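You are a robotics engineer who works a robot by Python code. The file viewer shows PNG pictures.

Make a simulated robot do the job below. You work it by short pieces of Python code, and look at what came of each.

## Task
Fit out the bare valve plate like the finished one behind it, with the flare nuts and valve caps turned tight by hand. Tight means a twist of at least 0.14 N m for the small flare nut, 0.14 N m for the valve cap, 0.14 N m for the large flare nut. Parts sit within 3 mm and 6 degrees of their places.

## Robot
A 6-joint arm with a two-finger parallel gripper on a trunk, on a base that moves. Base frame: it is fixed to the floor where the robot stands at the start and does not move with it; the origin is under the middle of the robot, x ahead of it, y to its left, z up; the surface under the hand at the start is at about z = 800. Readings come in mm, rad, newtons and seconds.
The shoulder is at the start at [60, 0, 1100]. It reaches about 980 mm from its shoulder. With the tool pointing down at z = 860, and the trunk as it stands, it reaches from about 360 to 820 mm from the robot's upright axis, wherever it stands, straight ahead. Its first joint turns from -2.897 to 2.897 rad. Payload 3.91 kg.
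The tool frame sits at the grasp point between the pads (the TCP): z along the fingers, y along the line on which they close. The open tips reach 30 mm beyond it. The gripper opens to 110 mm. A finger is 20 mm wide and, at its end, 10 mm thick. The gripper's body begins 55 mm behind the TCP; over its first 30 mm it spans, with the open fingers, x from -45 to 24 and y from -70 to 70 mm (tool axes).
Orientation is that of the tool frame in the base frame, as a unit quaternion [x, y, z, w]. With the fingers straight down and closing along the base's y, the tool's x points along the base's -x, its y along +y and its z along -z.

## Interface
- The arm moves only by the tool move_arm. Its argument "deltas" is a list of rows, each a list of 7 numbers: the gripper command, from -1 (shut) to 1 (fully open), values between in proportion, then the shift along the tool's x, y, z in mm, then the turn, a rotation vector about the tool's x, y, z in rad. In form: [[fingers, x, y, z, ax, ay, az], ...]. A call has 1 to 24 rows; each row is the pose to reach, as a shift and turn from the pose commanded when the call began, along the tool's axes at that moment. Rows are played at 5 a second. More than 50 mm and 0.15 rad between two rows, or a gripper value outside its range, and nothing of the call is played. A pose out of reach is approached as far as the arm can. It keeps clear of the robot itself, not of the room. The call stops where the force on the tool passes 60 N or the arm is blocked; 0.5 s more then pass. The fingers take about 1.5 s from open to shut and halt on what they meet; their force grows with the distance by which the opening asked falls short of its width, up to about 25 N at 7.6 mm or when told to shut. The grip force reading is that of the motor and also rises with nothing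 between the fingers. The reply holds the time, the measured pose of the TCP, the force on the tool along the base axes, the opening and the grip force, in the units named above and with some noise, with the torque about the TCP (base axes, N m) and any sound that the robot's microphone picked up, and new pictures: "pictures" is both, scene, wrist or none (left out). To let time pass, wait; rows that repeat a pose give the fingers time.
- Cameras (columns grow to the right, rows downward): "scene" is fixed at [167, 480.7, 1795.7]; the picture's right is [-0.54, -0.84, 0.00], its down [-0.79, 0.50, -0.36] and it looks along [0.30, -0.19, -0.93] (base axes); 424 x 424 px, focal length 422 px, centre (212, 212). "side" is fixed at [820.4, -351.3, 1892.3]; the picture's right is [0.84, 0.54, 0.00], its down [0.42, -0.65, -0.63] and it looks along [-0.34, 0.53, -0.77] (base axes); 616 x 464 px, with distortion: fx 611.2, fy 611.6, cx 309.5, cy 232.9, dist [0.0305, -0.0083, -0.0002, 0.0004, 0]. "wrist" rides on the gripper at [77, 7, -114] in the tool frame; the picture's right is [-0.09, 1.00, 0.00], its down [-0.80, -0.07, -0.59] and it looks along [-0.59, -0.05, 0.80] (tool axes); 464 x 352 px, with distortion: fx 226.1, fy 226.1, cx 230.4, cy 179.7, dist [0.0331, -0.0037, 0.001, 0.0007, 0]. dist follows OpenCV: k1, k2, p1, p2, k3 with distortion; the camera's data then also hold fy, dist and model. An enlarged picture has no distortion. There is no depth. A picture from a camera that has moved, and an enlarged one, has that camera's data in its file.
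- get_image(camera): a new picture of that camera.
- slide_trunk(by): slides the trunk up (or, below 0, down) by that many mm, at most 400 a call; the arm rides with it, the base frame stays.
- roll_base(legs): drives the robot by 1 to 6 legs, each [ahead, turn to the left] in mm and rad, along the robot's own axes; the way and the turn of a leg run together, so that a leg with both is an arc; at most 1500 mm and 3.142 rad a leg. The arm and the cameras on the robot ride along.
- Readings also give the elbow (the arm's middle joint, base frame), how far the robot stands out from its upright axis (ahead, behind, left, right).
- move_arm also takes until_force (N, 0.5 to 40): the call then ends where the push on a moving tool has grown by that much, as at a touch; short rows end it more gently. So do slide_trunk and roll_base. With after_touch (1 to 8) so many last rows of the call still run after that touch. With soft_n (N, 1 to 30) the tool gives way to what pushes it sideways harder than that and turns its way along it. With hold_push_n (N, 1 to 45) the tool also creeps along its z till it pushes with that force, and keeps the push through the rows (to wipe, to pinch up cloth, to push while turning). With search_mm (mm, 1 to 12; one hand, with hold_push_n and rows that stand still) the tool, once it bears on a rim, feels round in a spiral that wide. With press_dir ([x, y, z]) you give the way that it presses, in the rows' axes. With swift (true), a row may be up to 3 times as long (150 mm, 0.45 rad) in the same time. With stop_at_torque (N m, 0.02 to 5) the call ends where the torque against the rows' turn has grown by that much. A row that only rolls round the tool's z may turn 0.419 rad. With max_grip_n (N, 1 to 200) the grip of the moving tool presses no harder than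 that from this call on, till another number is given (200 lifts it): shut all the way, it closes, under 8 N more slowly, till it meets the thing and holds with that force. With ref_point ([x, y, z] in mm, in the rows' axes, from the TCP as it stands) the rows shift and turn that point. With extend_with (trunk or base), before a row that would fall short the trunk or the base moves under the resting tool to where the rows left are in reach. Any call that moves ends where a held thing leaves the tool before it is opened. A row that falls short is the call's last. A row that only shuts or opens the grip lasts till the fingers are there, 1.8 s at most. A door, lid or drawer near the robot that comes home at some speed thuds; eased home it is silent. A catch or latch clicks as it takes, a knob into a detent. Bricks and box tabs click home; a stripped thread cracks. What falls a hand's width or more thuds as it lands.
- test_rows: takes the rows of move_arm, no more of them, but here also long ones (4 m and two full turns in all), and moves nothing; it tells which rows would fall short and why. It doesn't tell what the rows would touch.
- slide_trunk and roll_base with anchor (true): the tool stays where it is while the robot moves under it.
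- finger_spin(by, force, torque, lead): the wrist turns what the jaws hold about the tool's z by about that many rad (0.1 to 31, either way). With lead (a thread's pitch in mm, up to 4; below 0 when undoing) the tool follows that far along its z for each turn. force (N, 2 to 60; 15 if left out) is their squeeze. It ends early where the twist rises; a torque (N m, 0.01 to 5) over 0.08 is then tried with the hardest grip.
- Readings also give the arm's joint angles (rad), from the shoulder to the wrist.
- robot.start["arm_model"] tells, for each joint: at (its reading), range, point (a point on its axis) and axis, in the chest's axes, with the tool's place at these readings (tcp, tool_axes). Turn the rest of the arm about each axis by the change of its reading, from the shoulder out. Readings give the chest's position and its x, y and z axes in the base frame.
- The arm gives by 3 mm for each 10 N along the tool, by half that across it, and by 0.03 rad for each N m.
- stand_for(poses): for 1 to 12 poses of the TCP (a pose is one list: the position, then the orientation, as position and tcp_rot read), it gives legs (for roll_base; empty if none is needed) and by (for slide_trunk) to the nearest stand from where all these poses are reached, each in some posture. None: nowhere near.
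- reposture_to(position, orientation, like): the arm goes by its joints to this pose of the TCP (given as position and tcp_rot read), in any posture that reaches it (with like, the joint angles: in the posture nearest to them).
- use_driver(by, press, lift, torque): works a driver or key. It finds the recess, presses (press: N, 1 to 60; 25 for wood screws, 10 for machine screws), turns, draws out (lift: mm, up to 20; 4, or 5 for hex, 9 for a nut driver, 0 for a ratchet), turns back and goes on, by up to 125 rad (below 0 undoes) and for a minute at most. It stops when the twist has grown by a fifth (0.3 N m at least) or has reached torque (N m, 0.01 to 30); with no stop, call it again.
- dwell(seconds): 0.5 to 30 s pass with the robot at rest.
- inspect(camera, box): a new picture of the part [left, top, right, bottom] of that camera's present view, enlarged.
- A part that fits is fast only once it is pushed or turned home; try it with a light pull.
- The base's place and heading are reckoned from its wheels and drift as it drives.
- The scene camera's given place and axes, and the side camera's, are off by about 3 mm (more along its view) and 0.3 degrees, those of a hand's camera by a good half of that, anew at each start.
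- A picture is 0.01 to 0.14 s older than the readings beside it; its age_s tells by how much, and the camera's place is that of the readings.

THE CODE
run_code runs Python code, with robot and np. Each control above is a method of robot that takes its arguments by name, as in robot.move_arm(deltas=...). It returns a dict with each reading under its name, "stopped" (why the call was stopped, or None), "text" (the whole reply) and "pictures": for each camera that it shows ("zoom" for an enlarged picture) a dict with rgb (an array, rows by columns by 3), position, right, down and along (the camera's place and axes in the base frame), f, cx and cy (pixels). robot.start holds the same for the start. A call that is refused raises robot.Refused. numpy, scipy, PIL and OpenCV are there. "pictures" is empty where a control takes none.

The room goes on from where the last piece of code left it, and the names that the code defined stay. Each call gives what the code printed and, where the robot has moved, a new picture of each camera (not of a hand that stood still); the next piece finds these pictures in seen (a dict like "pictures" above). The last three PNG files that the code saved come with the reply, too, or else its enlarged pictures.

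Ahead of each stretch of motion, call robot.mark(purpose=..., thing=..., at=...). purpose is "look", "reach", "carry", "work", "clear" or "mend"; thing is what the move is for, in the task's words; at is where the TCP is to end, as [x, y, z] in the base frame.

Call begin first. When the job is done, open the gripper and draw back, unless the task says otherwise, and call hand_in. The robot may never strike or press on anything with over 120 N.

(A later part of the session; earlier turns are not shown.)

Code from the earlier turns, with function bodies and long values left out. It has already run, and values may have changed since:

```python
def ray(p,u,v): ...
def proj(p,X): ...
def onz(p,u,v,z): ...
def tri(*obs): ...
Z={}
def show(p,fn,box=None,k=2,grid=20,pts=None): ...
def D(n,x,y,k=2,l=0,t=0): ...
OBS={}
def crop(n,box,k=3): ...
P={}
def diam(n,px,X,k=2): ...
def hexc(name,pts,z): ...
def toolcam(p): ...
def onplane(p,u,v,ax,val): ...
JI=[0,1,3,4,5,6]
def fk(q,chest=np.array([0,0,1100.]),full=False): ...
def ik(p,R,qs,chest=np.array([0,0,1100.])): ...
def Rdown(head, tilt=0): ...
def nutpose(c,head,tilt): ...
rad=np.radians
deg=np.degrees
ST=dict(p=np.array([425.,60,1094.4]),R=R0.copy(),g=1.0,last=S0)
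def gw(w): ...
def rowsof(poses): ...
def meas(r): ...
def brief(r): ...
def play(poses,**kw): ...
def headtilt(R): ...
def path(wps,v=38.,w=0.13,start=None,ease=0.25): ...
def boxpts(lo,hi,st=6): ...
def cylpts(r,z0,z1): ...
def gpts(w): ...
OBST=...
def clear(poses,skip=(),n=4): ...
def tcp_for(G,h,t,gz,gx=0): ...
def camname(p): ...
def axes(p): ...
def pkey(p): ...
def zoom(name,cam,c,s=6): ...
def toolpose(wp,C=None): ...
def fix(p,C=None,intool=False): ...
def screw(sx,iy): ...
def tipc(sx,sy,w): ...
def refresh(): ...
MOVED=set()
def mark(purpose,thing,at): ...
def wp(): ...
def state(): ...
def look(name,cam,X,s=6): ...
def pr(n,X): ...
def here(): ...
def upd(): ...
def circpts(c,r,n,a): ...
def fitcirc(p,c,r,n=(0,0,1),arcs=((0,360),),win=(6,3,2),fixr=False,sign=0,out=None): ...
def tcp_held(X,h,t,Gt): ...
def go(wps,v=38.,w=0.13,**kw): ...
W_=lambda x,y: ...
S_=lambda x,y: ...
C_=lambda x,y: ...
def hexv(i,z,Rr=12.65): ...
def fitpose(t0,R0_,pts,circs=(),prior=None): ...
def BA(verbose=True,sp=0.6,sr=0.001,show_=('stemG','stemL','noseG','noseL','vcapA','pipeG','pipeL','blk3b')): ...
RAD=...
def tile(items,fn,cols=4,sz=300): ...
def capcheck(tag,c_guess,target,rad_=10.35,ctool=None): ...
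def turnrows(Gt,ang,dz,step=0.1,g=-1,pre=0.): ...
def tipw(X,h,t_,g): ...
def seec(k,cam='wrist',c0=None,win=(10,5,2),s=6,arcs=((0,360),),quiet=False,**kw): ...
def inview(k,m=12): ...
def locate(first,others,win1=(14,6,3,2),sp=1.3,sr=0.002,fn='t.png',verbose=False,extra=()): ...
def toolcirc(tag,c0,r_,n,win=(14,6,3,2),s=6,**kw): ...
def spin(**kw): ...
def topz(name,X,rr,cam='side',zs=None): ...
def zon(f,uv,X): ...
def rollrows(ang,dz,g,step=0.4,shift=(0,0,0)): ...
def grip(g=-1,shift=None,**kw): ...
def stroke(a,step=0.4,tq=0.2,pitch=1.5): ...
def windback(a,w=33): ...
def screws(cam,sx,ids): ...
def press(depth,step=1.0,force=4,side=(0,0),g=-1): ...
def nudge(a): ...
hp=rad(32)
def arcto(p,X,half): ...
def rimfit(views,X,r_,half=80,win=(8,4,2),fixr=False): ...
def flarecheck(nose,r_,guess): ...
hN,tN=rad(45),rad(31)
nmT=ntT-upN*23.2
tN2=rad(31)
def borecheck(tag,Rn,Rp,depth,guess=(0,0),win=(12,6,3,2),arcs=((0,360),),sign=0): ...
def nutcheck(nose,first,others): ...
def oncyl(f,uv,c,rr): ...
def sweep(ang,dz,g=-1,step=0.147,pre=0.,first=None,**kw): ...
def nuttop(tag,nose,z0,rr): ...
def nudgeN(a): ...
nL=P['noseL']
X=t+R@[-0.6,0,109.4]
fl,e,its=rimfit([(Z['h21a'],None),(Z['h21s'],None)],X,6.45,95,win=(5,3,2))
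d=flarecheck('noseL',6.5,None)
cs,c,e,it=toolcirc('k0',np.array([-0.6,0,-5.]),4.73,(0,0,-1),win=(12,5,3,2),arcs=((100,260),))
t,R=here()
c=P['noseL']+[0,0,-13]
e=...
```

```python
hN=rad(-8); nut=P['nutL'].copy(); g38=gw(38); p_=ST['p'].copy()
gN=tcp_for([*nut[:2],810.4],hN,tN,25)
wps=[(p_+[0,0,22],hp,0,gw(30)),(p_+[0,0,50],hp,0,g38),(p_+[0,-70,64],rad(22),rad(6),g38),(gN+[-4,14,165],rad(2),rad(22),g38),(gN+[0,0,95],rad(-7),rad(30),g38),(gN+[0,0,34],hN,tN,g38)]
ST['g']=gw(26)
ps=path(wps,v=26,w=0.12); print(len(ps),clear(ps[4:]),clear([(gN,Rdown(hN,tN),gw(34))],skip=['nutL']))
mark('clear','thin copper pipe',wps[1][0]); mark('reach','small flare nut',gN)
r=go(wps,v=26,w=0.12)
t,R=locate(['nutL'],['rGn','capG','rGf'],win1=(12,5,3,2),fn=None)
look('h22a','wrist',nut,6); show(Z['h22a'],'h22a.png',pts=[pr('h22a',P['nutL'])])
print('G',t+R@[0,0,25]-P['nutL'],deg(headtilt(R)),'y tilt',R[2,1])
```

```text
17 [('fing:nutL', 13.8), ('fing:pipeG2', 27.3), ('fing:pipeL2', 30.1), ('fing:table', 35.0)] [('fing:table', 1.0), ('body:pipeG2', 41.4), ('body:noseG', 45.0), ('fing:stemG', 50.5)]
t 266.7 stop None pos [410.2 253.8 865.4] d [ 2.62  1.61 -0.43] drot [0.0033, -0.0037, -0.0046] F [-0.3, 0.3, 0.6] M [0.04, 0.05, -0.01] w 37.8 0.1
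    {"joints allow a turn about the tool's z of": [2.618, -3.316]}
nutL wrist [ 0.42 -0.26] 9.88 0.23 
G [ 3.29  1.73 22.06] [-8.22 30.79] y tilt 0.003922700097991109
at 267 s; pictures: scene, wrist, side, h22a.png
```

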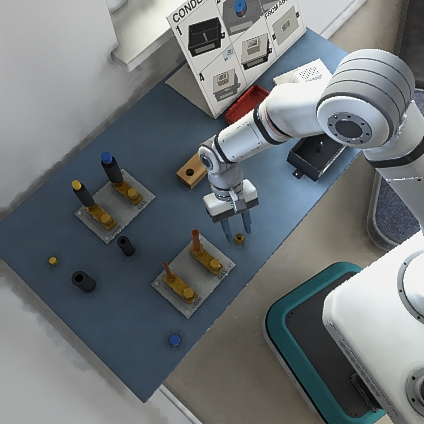

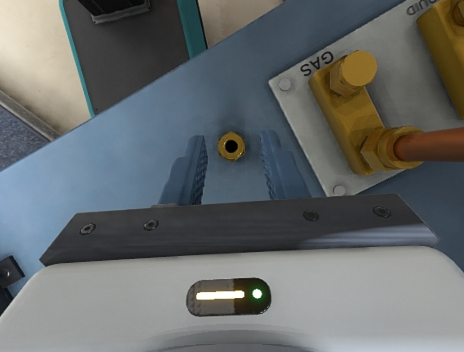

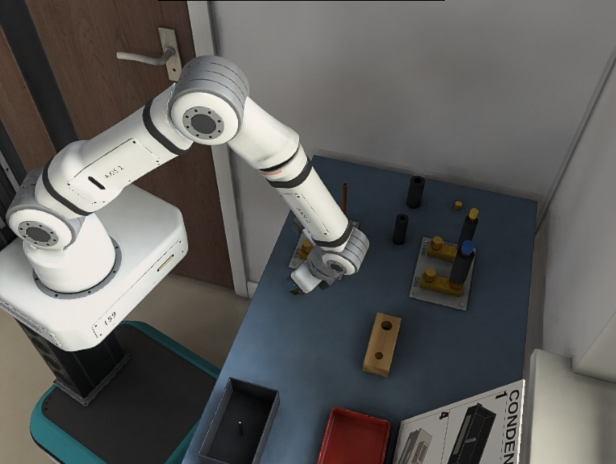

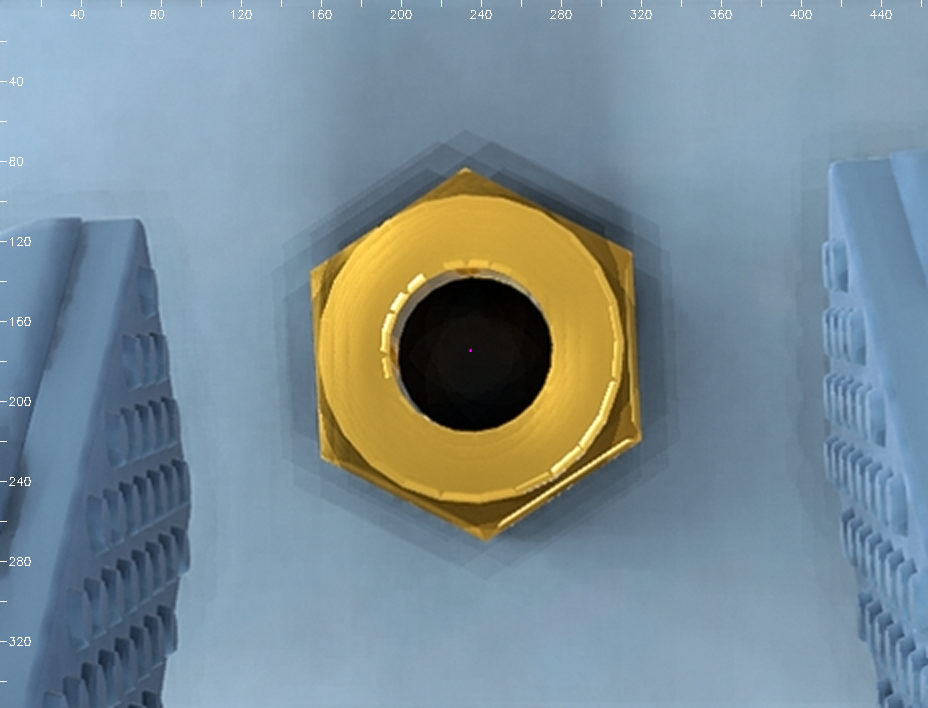

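```python
hN=rad(-8.8); d=P['nutL']-(t+R@[0,0,25])
r=go([(ST['p']+[d[0],d[1],-19],hN,tN,gw(35)),(ST['p']+[d[0],d[1],d[2]-12.8],hN,tN,gw(32))],v=9,until_force=4)
r=grip()
t,R=locate(['rGn','capG'],['rGf'],win1=(10,5,3,2),fn=None); upN=R.T@np.array([0,0,1.]); print('up in tool',upN,'G',t+R@[0,0,25])
c0=R.T@(P['nutL']-t); cs,cb,e,it0=toolcirc('k0',c0,9.87,upN,win=(8,4,2),arcs=((-50,50),(130,230))); print(c0,cs,cb,e)
if 20<r['grip_width']<23:
    mark('carry','small flare nut',P['noseL']+[0,0,20])
    r=go([(ST['p']+[0,0,22],hN,tN,-1)],v=10)
    cs,c1_,e,it1=toolcirc('k1',cb,9.87,upN,win=(4,2),arcs=((-50,50),(130,230))); print(cs,c1_,e)
    show(Z['k1'],'k1.png',pts=it1[1])
```

```text
t 268.9 stop None pos [406.4 253.7 831. ] d [2.11 3.24 0.03] drot [0.0037, -0.0032, 0.0029] F [0.1, -0.6, 0.2] M [-0.03, 0.03, -0.01] w 31.6 0.0
    {"joints allow a turn about the tool's z of": [2.618, -3.316]}
t 269.9 stop None pos [406.6 253.8 830.7] d [ 2.31  3.34 -0.27] drot [0.0037, -0.0032, 0.0029] F [0.7, 1.3, -1.1] M [-0.01, 0.0, -0.04] w 21.2 24.8
    {'mean force': [-0.09, 0.22, 0.02], "joints allow a turn about the tool's z of": [2.618, -3.316]}
rGn wrist [-0.01  0.1 ] 4.84 0.4 
capG wrist [0.   0.21] 10.35 0.56 
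up in tool [ 0.51  0.   -0.86] G [394.91 254.82 810.64]
[ 6.28 -0.82 14.39] [ 6.71  0.07 13.99] [ 6.44  0.05 14.49] 0.24
t 271.4 stop None pos [406.5 252.  854.8] d [2.21 1.54 1.83] drot [0.0037, -0.0032, 0.0029] F [-0.5, 0.5, -0.4] M [0.01, 0.01, 0.01] w 21.2 25.0
    {"joints allow a turn about the tool's z of": [2.618, -3.316]}
[ 6.65  0.07 14.13] [ 6.45  0.06 14.5 ] 0.22
at 271 s; pictures: scene, wrist, side, k1.png
```

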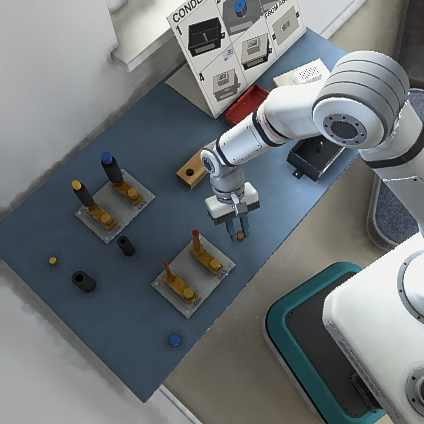

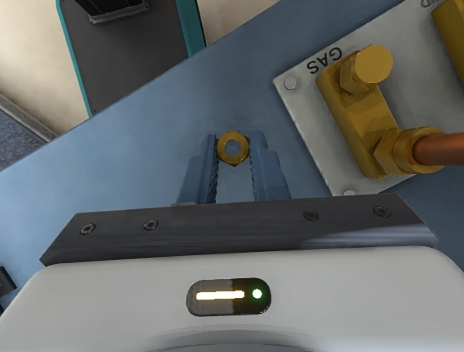

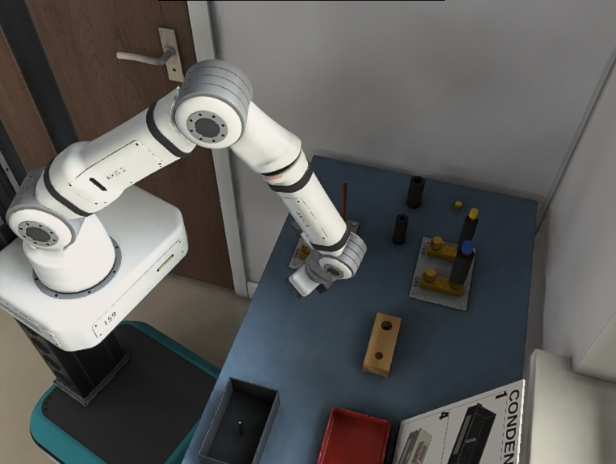

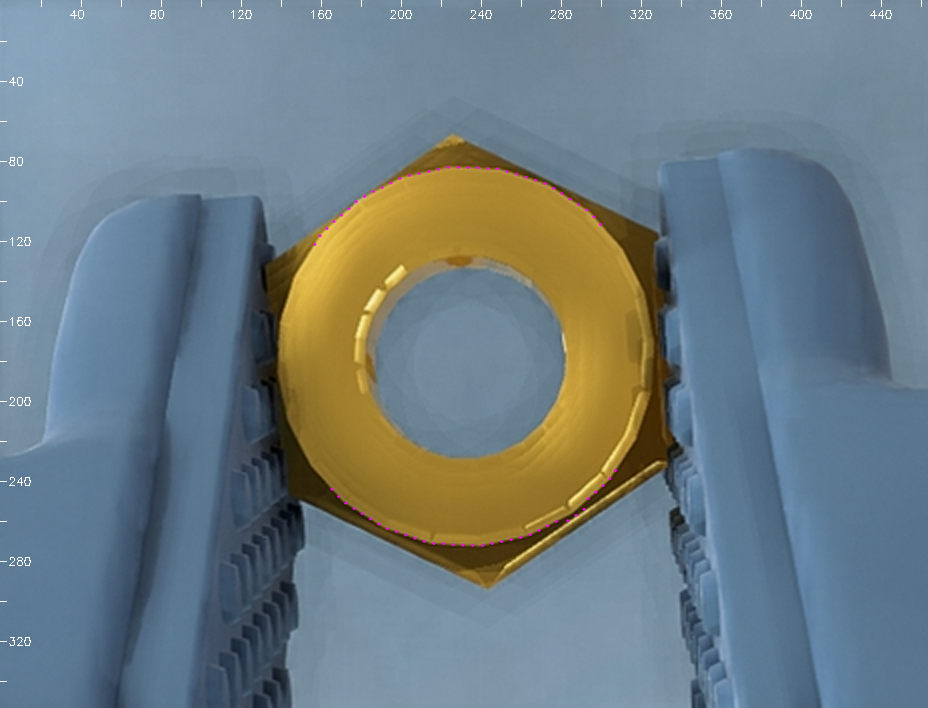

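```python
upN=np.array([upN[0],0,upN[2]]); upN/=np.linalg.norm(upN); ntT=np.array([6.55,0.06,14.3]); nmT=ntT-upN*23.2
MOVED.add('nutL'); OBST.pop('nutL'); RAD['topL']=3.9; OBS['topL']=[]
k,ob,it=seec('topL','side',win=(4,2)); k,ob2,it2=seec('topL','scene',win=(4,2))
hS=rad(176); p_=ST['p'].copy(); tN2=np.arctan2(upN[0],-upN[2]); print(deg(tN2))
hov=tcp_held(P['topL']+[0,0,10],hS,tN2,nmT)-np.array([2,1.5,1])
w1=[(p_+[-2,0,80],rad(-7),tN,-1),(np.array([396,272,1022.]),rad(4),tN,-1)]
ps1=path(w1,v=30,w=0.12); print(len(ps1),clear([(a,b,gw(22)) for a,b,c in ps1]))
w2=[(np.array([385,350,1030.]),rad(75),tN,-1),(hov+[-4,-22,24],rad(155),tN2,-1),(hov,hS,tN2,-1)]
ps2=path(w2,v=24,w=0.146,start=w1[-1]); print(len(ps2),clear([(a,b,gw(22)) for a,b,c in ps2]))
q=ST['last']['joint angles']
for a,b,c in ps1[::3]+ps2[::4]+ps2[-1:]: q,e=ik(a,b,q); print(a,q[JI],round(e,1))
for dz in (40,80,120): q,e=ik(hov-[0,0,dz],ps2[-1][1],q); print(dz,q[JI])
```

```text
topL side [-0.02  0.09] 3.82 0.05 
topL scene [0.14 0.36] 3.89 0.05 
30.90244419070354
8 [('fing:table', 32.0), ('body:pipeG2', 43.2), ('fing:stemG', 56.6), ('body:noseG', 65.6)]
23 [('fing:pipeL2', 12.7), ('fing:pipeG2', 39.1), ('body:pipeL2', 95.4), ('body:pipeG2', 95.8)]
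[404.21 250.46 862.86] [-0.48  0.79  1.9   0.39  0.94  0.33] 0.0
[402.05 250.6  939.12] [-0.49  0.63  1.91  0.34  1.08  0.37] 0.0
[ 396.87  268.55 1012.77] [-0.55  0.53  1.84  0.27  1.27  0.37] 0.0
[ 395.48  275.4  1022.54] [-0.58  0.53  1.81  0.24  1.31  0.34] 0.0
[ 390.33  310.08 1027.37] [-0.73  0.58  1.69  0.05  1.41  0.07] 0.0
[ 385.66  344.63 1029.94] [-0.89  0.61  1.63 -0.17  1.42 -0.26] 0.0
[ 381.52  374.96 1029.63] [-1.01  0.59  1.67 -0.38  1.31 -0.59] 0.0
[ 378.08  402.95 1027.9 ] [-1.1   0.54  1.77 -0.58  1.09 -0.91] 0.0
[ 379.11  434.41 1014.48] [-1.13  0.5   1.89 -0.78  0.79 -1.22] 0.0
[ 381.31  443.61 1001.9 ] [-1.12  0.51  1.91 -0.85  0.69 -1.29] 0.0
40 [-1.12  0.58  1.93 -0.93  0.64 -1.18]
80 [-1.12  0.66  1.93 -1.03  0.59 -1.06]
120 [-1.12  0.74  1.93 -1.13  0.55 -0.93]
at 271 s; pictures: 910_zoom.png, 912_zoom.png
```

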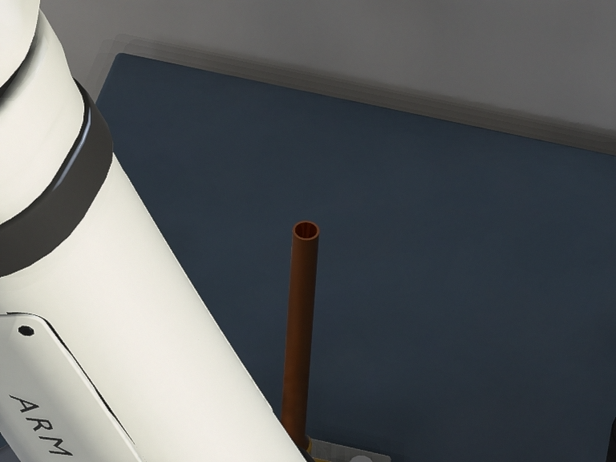

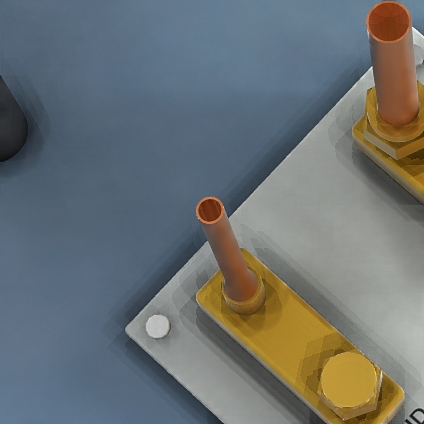

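```python
OBS['topL']=[ob,ob2]; OBS['topG']=[]
for cam in ('scene',):
    k,o_,_=seec('topG',cam,win=(3,2),sign=1)
    if o_: OBS['topG'].append(o_)
BA(False,sp=1.3,sr=0.002); print(P['topL']-P['noseL'])
r=play(ps1)
if not r['stopped']:
    r=play(ps2); ST['h']=hS
    t,R=locate(['capG','rGf'],['f_rLn','f_capL','holeG','slvL'],win1=(10,5,3,2),fn=None)
    dd=t+R@ntT-P['topL']; print('nut top - pipe top',dd,'nut axis',np.round(R@upN,4).tolist())
    d=borecheck('b1',9.87,4.73,dd[2],-dd[:2],win=(6,3,2))
```

```text
topG scene [-0.08  0.19] 7.06 0.06 
[  0.03   0.27 111.14]
t 273.4 stop None pos [ 397.5  274.4 1023.2] d [1.5 2.4 1.2] drot [-0.0034, -0.0046, -0.0003] F [0.8, -0.6, 0.0] M [0.01, 0.01, -0.01] w 21.2 24.8
    {"joints allow a turn about the tool's z of": [2.618, -3.316]}
t 278.4 stop None pos [ 383.5  445.8 1001.9] d [2.19 2.19 0.  ] drot [0.0006, -0.0035, -0.0005] F [0.3, 0.0, -0.5] M [-0.01, 0.01, -0.03] w 21.2 25.3
    {"joints allow a turn about the tool's z of": [4.189, -1.745]}
capG wrist [ 0.28 -0.62] 10.33 0.53 
rGf wrist [ 0.54 -0.68] 4.73 0.32 
nut top - pipe top [ 0.4  -0.86 33.83] nut axis [-0.0047, -0.0022, 1.0]
nut [ 6.54  0.06 14.3 ] 0.21 | pipe-nut (given depth) [ -0.21   0.76 -33.83] (by size) [ -0.17   0.79 -34.68] r 4.71 0.16
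at 278 s; pictures: scene, wrist, side, b.png
```

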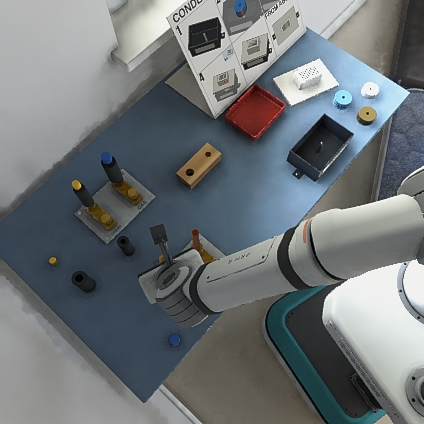

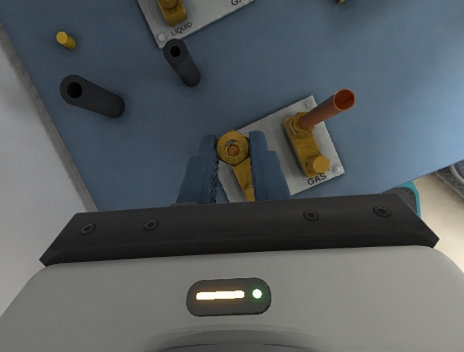

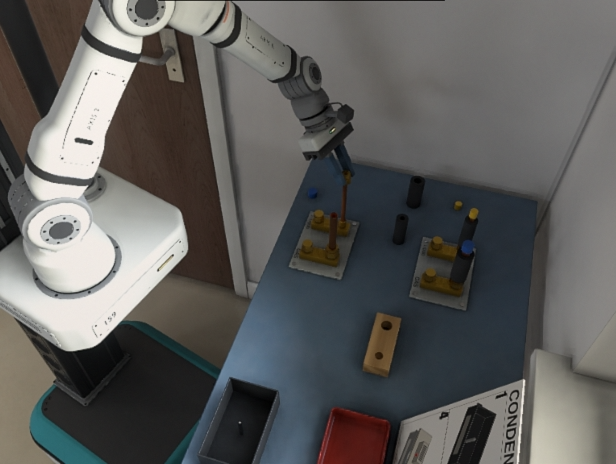

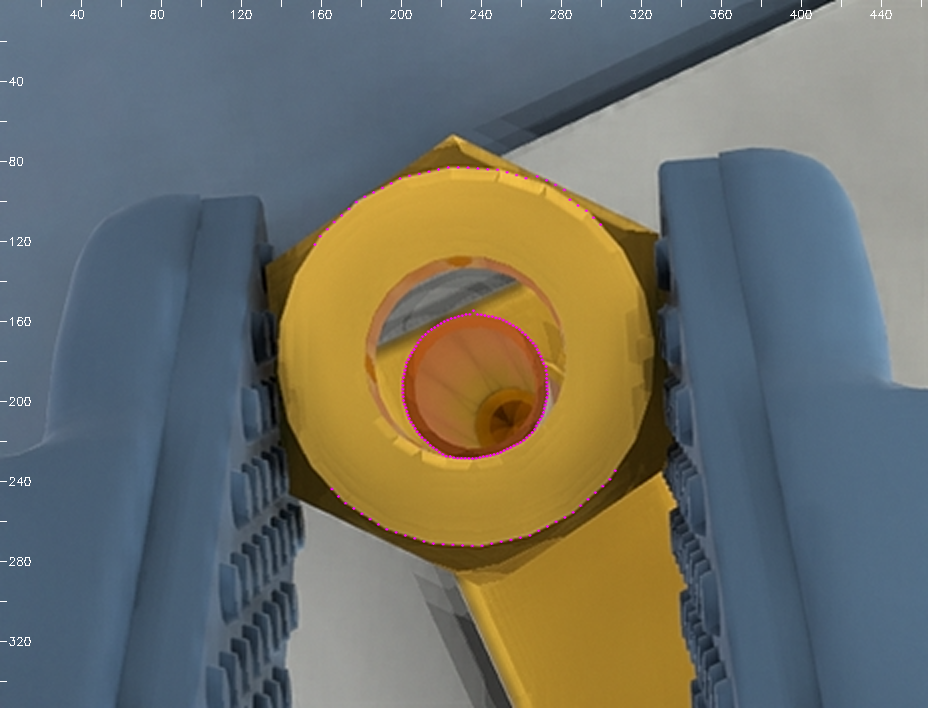

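```python
r=go([(ST['p']+[-0.2,0.7,-8],hS,tN2,-1),(ST['p']+[-0.21,0.76,-20.5],hS,tN2,-1)],v=7)
d=borecheck('b2',9.87,4.73,13.3,(0,0),win=(7,4,2))
```

```text
t 279.6 stop None pos [383.3 446.7 981.9] d [2.2  2.33 0.5 ] drot [0.0012, -0.0035, -0.0025] F [-0.3, 0.4, 0.1] M [0.01, 0.03, -0.01] w 21.2 24.9
    {"joints allow a turn about the tool's z of": [4.189, -1.745]}
nut [ 6.54  0.05 14.29] 0.2 | pipe-nut (given depth) [ -0.66   0.1  -13.3 ] (by size) [ -0.6    0.13 -14.5 ] r 4.69 0.3
at 280 s; pictures: scene, wrist, side, b.png
```

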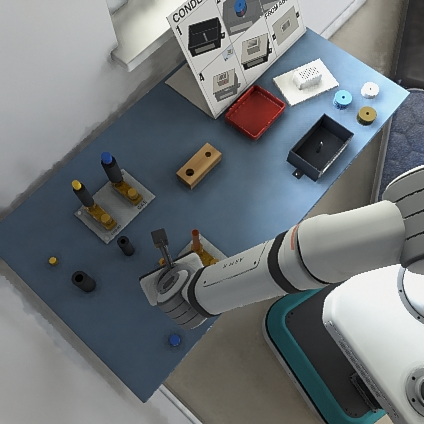

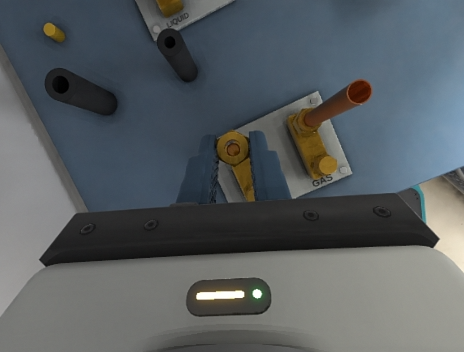

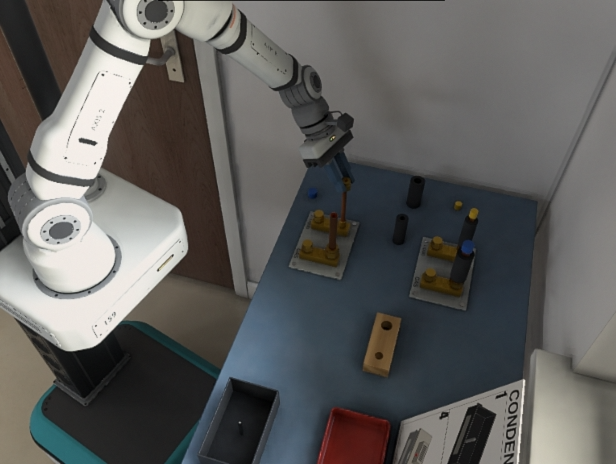

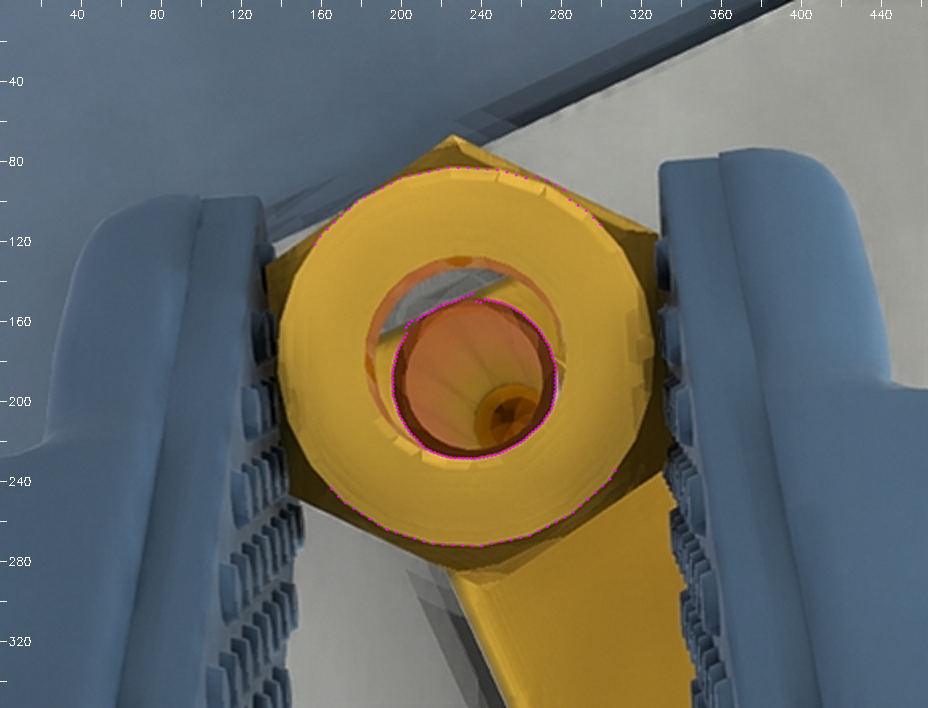

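```python
p_,R_=ST['p'].copy(),ST['R'].copy()
r=play([(p_+[-0.7,0.1,-0.8],R_,-1),(p_+[-0.7,0.1,-1.8],R_,-1)])
d=borecheck('b2',9.87,4.73,11.5,(0,0),win=(6,3,2))
if np.hypot(*d[:2])<0.3:
    p_=ST['p'].copy(); dz=np.r_[1.5,3.5,6,9,13,np.linspace(18,58,9),60]
    r=play([(p_+[d[0],d[1],-x],R_,-1) for x in dz],until_force=3)
    d=nutcheck('noseL',['capG','rGf'],['rLf','rGn','slvL'])
    z=look('h23s','side',P['noseL']+[0,0,55]); show(z,'h23s.png',[208,60,408,400],3,pts=[pr('h23s',P['topL'])])
```

```text
t 280.3 stop None pos [382.2 447.1 980.5] d [1.8  2.63 0.9 ] drot [0.0012, -0.0035, -0.0025] F [0.1, -0.5, -0.5] M [0.05, 0.03, 0.02] w 21.2 25.4
    {"joints allow a turn about the tool's z of": [4.189, -1.745]}
nut [ 6.54  0.06 14.29] 0.21 | pipe-nut (given depth) [  0.03  -0.54 -11.5 ] (by size) [  0.07  -0.52 -12.31] r 4.71 0.12
at 280 s; pictures: scene, wrist, side, b.png
```

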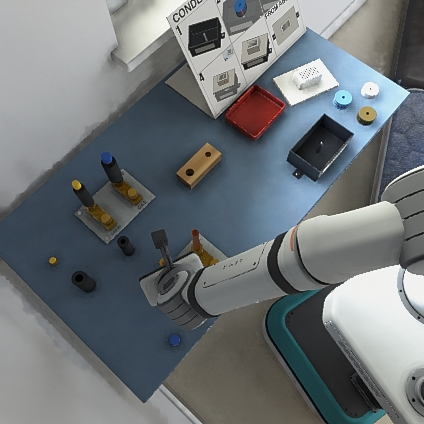

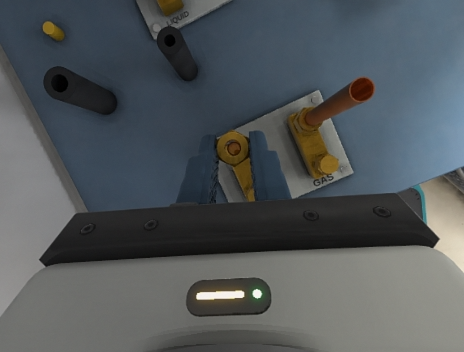

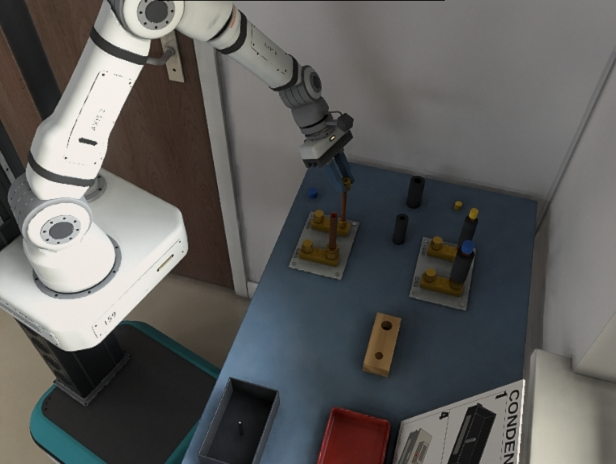

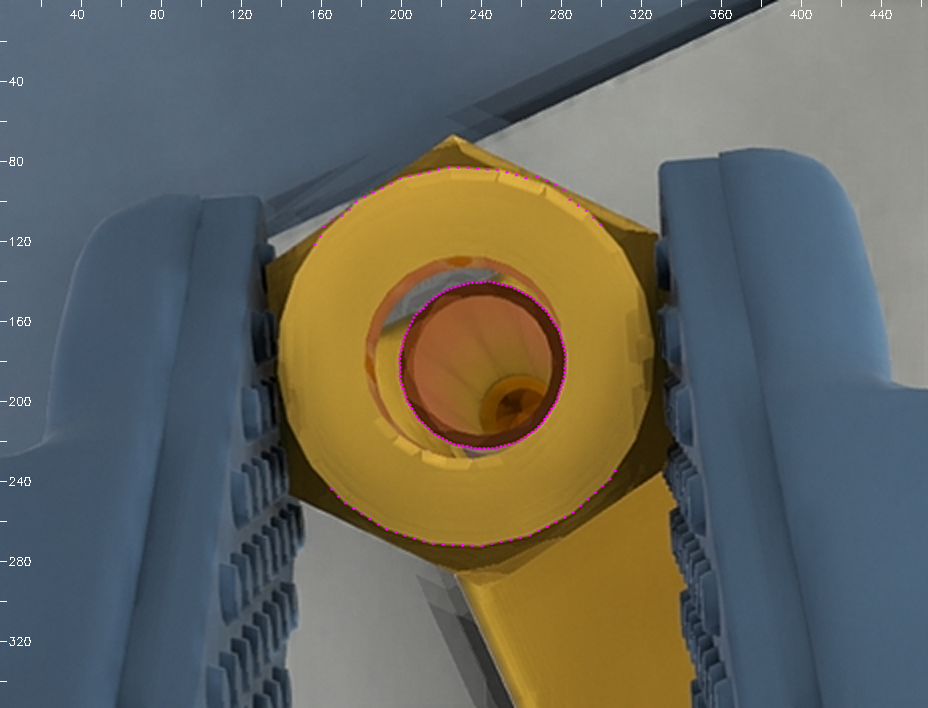

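```python
p_,R_=ST['p'].copy(),ST['R'].copy()
r=play([(p_+[0,-0.35,-0.6],R_,-1),(p_+[0,-0.4,-1.3],R_,-1)])
d=borecheck('b2',9.87,4.73,10.3,(0,0),win=(6,3,2))
if np.hypot(*d[:2])<0.4:
    p_=ST['p'].copy(); dz=np.r_[1.2,2.5,4.5,7.5,12,np.linspace(17,57,9),59]
    r=play([(p_+[0,0,-x],R_,-1) for x in dz],until_force=3)
    d=nutcheck('noseL',['capG','rGf'],['rLf','rGn','slvL'])
    z=look('h23s','side',P['noseL']+[0,0,55]); show(z,'h23s.png',[208,60,408,400],3,pts=[pr('h23s',P['topL'])])
```

```text
t 281.0 stop None pos [382.7 446.4 979. ] d [2.3  2.33 0.7 ] drot [0.0012, -0.0035, -0.0025] F [0.1, 0.1, -0.6] M [-0.01, 0.01, 0.02] w 21.2 25.2
    {"joints allow a turn about the tool's z of": [4.189, -1.745]}
nut [ 6.54  0.05 14.29] 0.23 | pipe-nut (given depth) [  0.34  -0.03 -10.3 ] (by size) [  0.4    0.01 -11.46] r 4.69 0.09
t 284.4 stop None pos [381.7 447.3 920.5] d [1.3  3.23 1.2 ] drot [0.0006, -0.0035, -0.0005] F [-0.6, 0.0, -0.9] M [-0.01, 0.04, -0.02] w 21.2 24.7
    {"joints allow a turn about the tool's z of": [4.014, -1.92]}
capG wrist [-0.28 -0.28] 10.34 0.49 
rGf wrist [-0.16 -0.31] 4.83 0.57 
rLf wrist [-0.86  0.29] 5.67 0.71 REJECTED
mouth - nose [-0.19  0.69 39.21] axis [-0.0054, -0.0034, 1.0]
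at 284 s; pictures: scene, wrist, side, b.png, h23s.png
```

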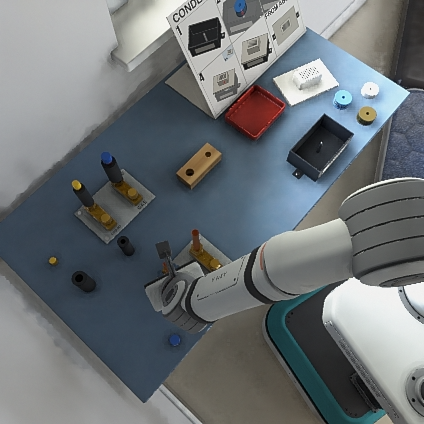

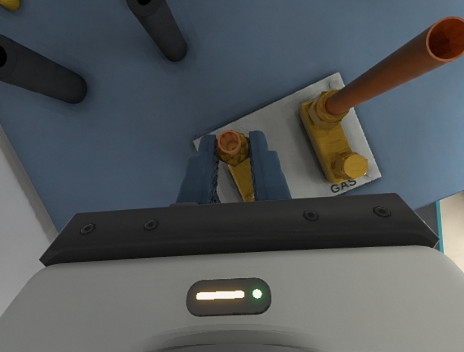

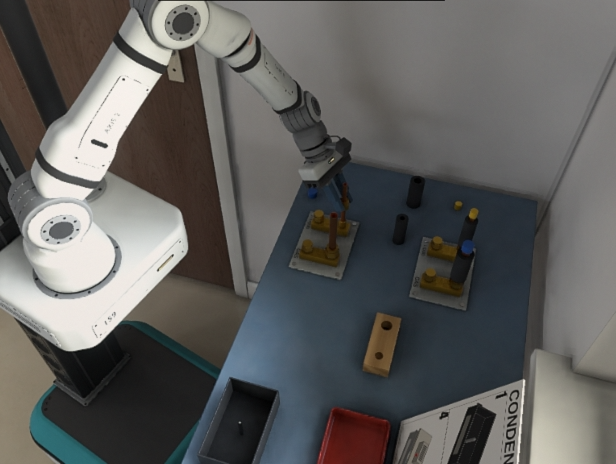

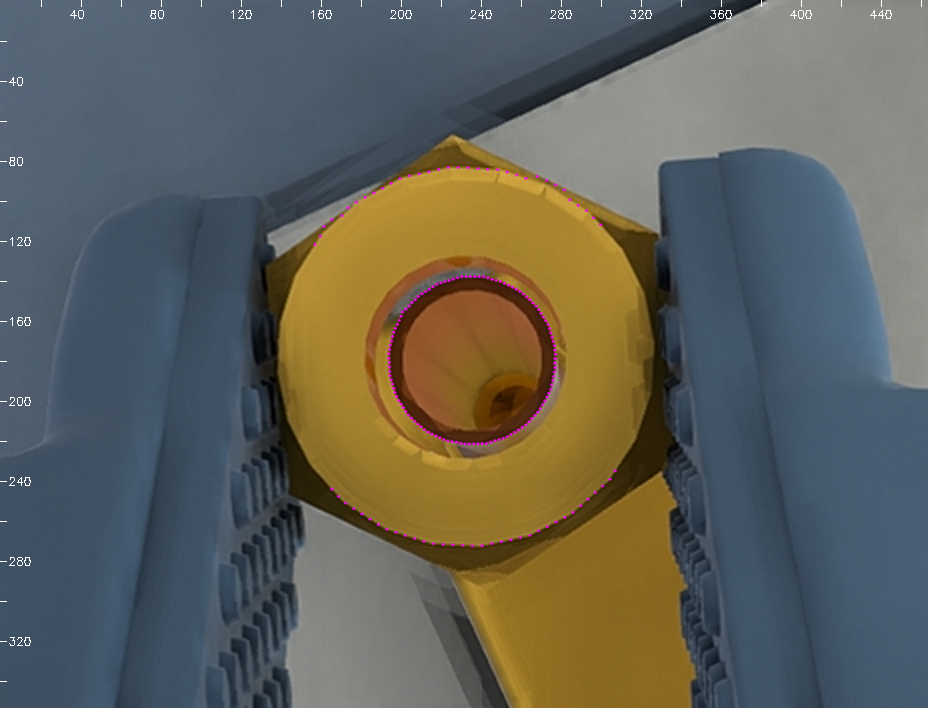

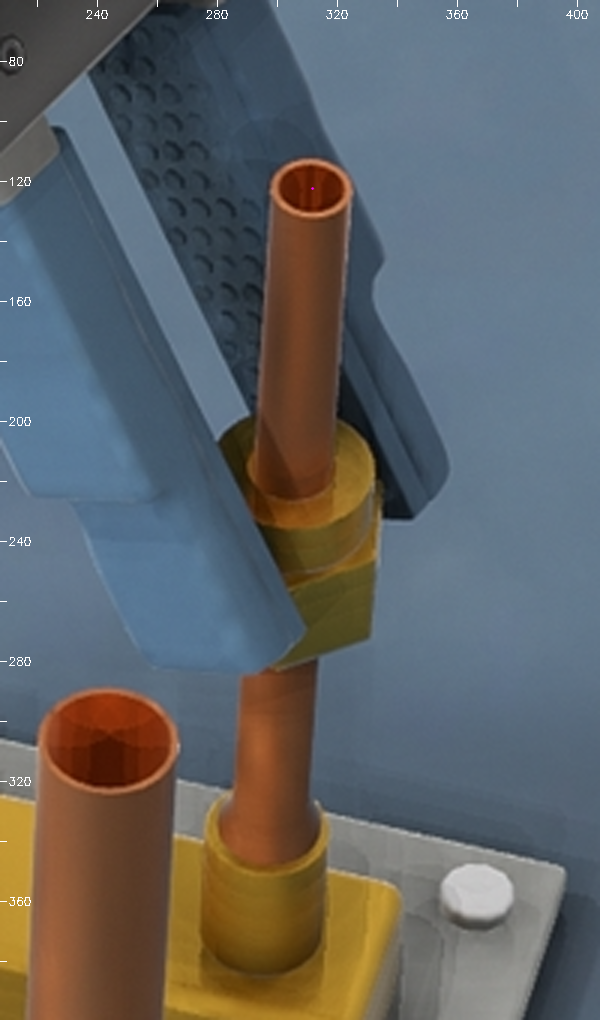

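```python
r=go([(ST['p']+[0.15,-0.5,-10],hS,tN2,-1),(ST['p']+[0.2,-0.6,-38.7],hS,tN2,-1)],v=5,until_force=3)
d=nutcheck('noseL',['capG','rGf'],['rLf','rGn','slvL'])
z=look('h23s','side',P['noseL']+[0,0,55]); t,R=here()
a=np.linspace(0,6.28,40); show(z,'h23s.png',[208,60,408,400],3,pts=[pr('h23s',P['topL'])]+list(pr('h23s',circpts(t+R@ntT,9.87,(0,0,1),a)[0])))
```

```text
t 286.7 stop None pos [382.7 446.3 880. ] d [ 2.1   2.83 -0.6 ] drot [0.0006, -0.0035, -0.0005] F [-0.8, 0.1, -1.1] M [0.01, -0.02, 0.0] w 21.2 24.4
    {"joints allow a turn about the tool's z of": [3.84, -2.094]}
capG wrist [0.78 0.42] 10.16 0.56 
rGf wrist [0.54 0.28] 4.79 0.66 
rGn wrist [0.04 0.09] 4.8 0.31 REJECTED
mouth - nose [0.63 0.17 0.67] axis [-0.0051, -0.0027, 1.0]
at 287 s; pictures: scene, wrist, side, h23s.png
```

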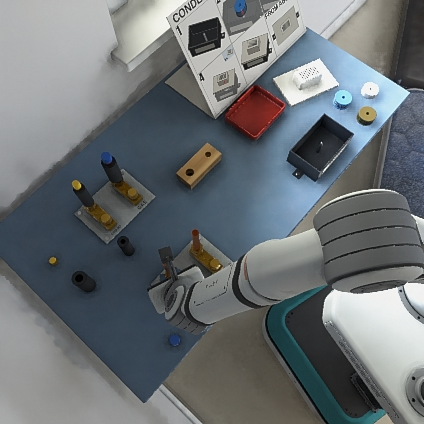

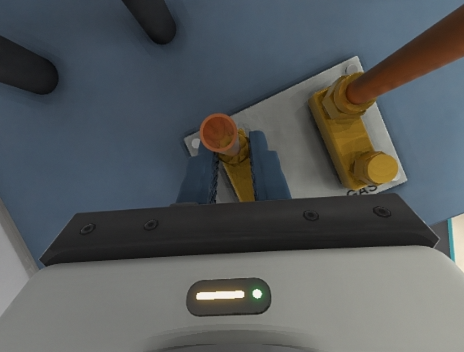

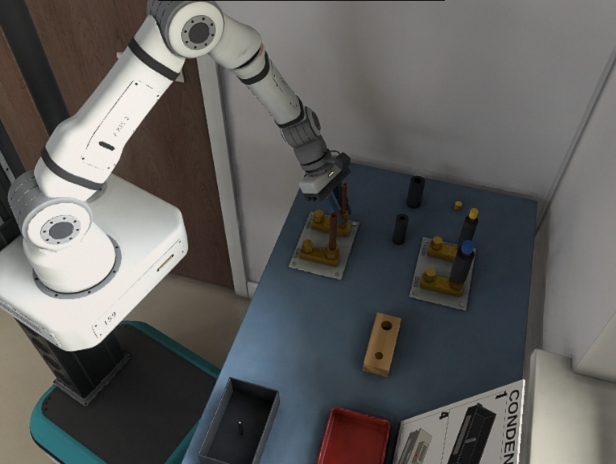

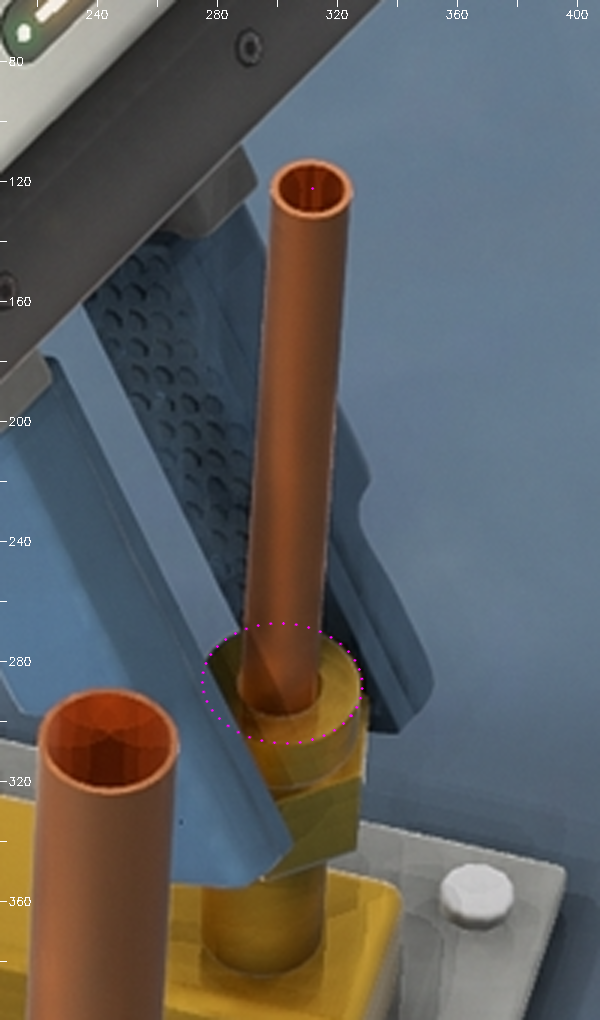

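```python
r,went=press(14,1.0,4,side=(-0.45,-0.15))
d=nutcheck('noseL',['capG','rGf'],['rLf','rGn','slvL'])
if r['stopped'] and -10<d[2]<-6.5:
    mark('work','small flare nut',ST['p']+[0,0,-5])
    r=sweep(rad(-174),-0.72,pre=0.5,stop_at_torque=0.3)
    d=nutcheck('noseL',['capL','rLn'],['blue','capG','rGn'])
```

```text
t 289.5 stop stopped in row 12: the force on the tool changed by as much as was asked; the commanded pose now lies on the row's line, as far along as the tool got pos [381.9 445.1 874.2] d [0. 0. 0.] drot [0.0, 0.0, 0.0] F [0.1, -0.2, 0.8] M [-0.04, 0.02, 0.01] w 21.3 25.0
    {"joints allow a turn about the tool's z of": [3.84, -2.094], 'stopped in row 12': "the force on the tool changed by as much as was asked; the commanded pose now lies on the row's line, as far along as the tool got"}
  went down 5.8
capG wrist [-0.23  0.27] 10.13 0.6 
rGf wrist [-0.21  0.01] 4.5 0.66 REJECTED
rGn wrist [0.14 0.1 ] 4.82 0.29 REJECTED
mouth - nose [ 0.02 -0.04 -8.18] axis [-0.0057, -0.0015, 1.0]
t 294.2 stop None pos [408.8 446.1 871.6] d [ 2.76  3.35 -1.98] drot [0.0033, 0.0011, -0.0006] F [-1.3, 1.1, 0.6] M [0.0, -0.01, -0.01] w 21.1 24.3
    {"joints allow a turn about the tool's z of": [2.443, -3.491]}
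  turned -174 heading 2.0
capL wrist [1.22 1.43] 10.3 0.67 
rLn wrist [1.32 1.33] 4.8 0.31 
rGn failed
mouth - nose [ 0.15  0.01 -8.47] axis [-0.0015, -0.0036, 1.0]
at 294 s; pictures: scene, wrist, side, 1013_zoom.png, 1017_zoom.png, 1020_zoom.png
```

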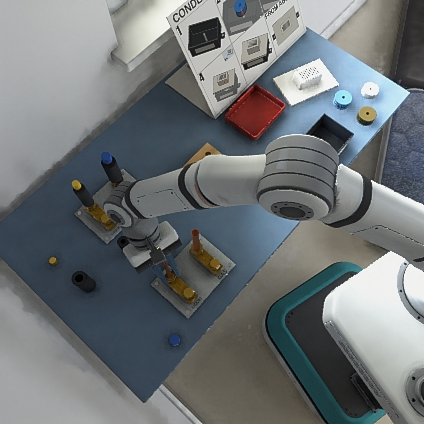

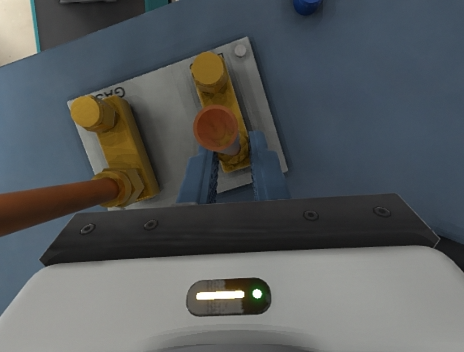

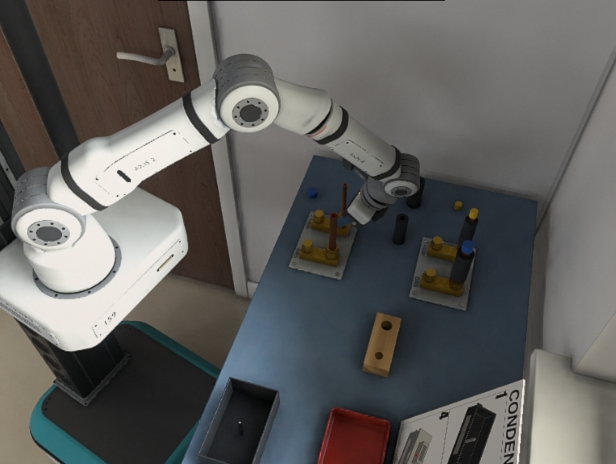

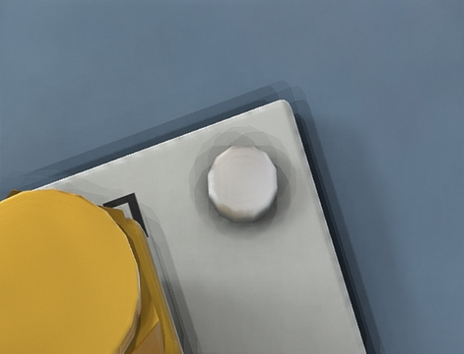

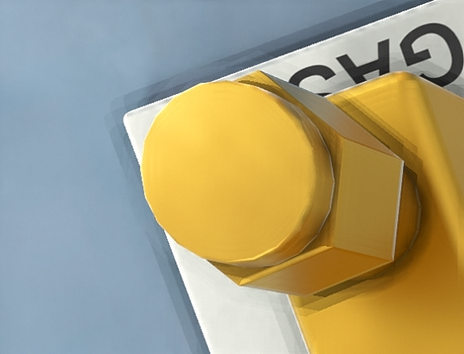

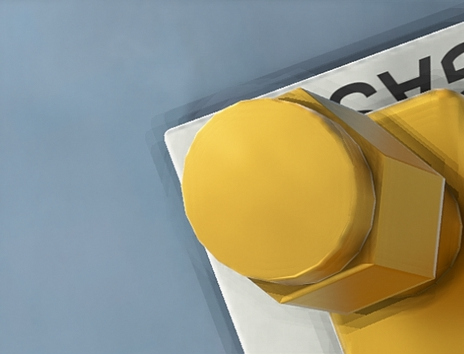

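```python
g35=gw(35); TOT=174
def cycle(z0,step=0.147,ang=180):
    global TOT
    r=sweep(rad(180),0,g=g35,first=(ST['p'],ST['R'],g35))
    z=look('hs','side',P['noseL']+[0,0,45]); f=fix(z); X=P['noseL']+[0,0,z0]; o=[]
    c,r_,e=fitcirc(f,X,9.87,arcs=((-70,50),),win=(3,2),out=o,fixr=True); print('  nut top',zon(f,proj(f,c),X)-P['noseL'],e,'after',TOT)
    show(z,'hs.png',[228,180,388,380],4,pts=o)
    r=grip()
    if not 20<r['grip_width']<22.5: print('odd grip'); return dict(stopped='grip')
    h0=ST['h']; r=sweep(rad(-ang),-1.5*ang/360,step=step,stop_at_torque=0.22); TOT+=round(deg(h0-ST['h'])); return r
r=cycle(14.2)
if not r['stopped']: r=cycle(13.4)
```

```text
t 299.6 stop None pos [382.1 443.6 871.3] d [ 1.98  1.63 -2.28] drot [0.0011, -0.001, -0.0014] F [-0.6, 0.3, 0.2] M [-0.03, -0.01, 0.0] w 35.1 0.1
    {"joints allow a turn about the tool's z of": [3.84, -2.094]}
  turned 180 heading 182.0
  nut top [ 0.    0.   13.66] 0.29 after 174
t 300.4 stop None pos [382.  443.6 871.3] d [ 1.88  1.63 -2.28] drot [0.0011, -0.001, -0.0014] F [0.5, 0.6, -0.3] M [0.0, -0.01, 0.02] w 21.5 24.9
    {'mean force': [0.29, 0.44, -0.11], "joints allow a turn about the tool's z of": [3.84, -2.094]}
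t 305.7 stop None pos [408.1 445.2 870.3] d [ 2.06  2.45 -2.53] drot [0.0019, -0.0028, 0.0019] F [-0.4, -0.9, 0.0] M [-0.01, -0.02, -0.06] w 21.5 25.1
    {"joints allow a turn about the tool's z of": [2.443, -3.491]}
  turned -180 heading 2.0
t 311.3 stop None pos [382.  443.3 870.7] d [ 1.88  1.33 -2.13] drot [-0.0008, -0.0016, -0.0019] F [0.2, 0.0, 0.8] M [-0.04, 0.01, -0.01] w 35.4 0.0
    {"joints allow a turn about the tool's z of": [3.84, -2.094]}
  turned 180 heading 182.0
  nut top [ 0.03  0.02 12.98] 0.26 after 354
t 312.1 stop None pos [382.8 444.8 871.1] d [ 2.68  2.83 -1.73] drot [0.0011, -0.0016, -0.0014] F [-0.8, 2.4, 0.3] M [0.02, 0.02, 0.04] w 21.3 25.3
    {'mean force': [-0.03, 0.8, 0.06], "joints allow a turn about the tool's z of": [3.84, -2.094]}
t 317.0 stop None pos [408.7 445.2 870.9] d [ 2.66  2.45 -1.18] drot [0.0052, 0.0011, -0.0011] F [-2.9, 1.6, 0.4] M [0.0, -0.03, 0.0] w 21.3 24.9
    {"joints allow a turn about the tool's z of": [2.443, -3.491]}
  turned -180 heading 2.0
at 317 s; pictures: scene, wrist, side, hs.png
```

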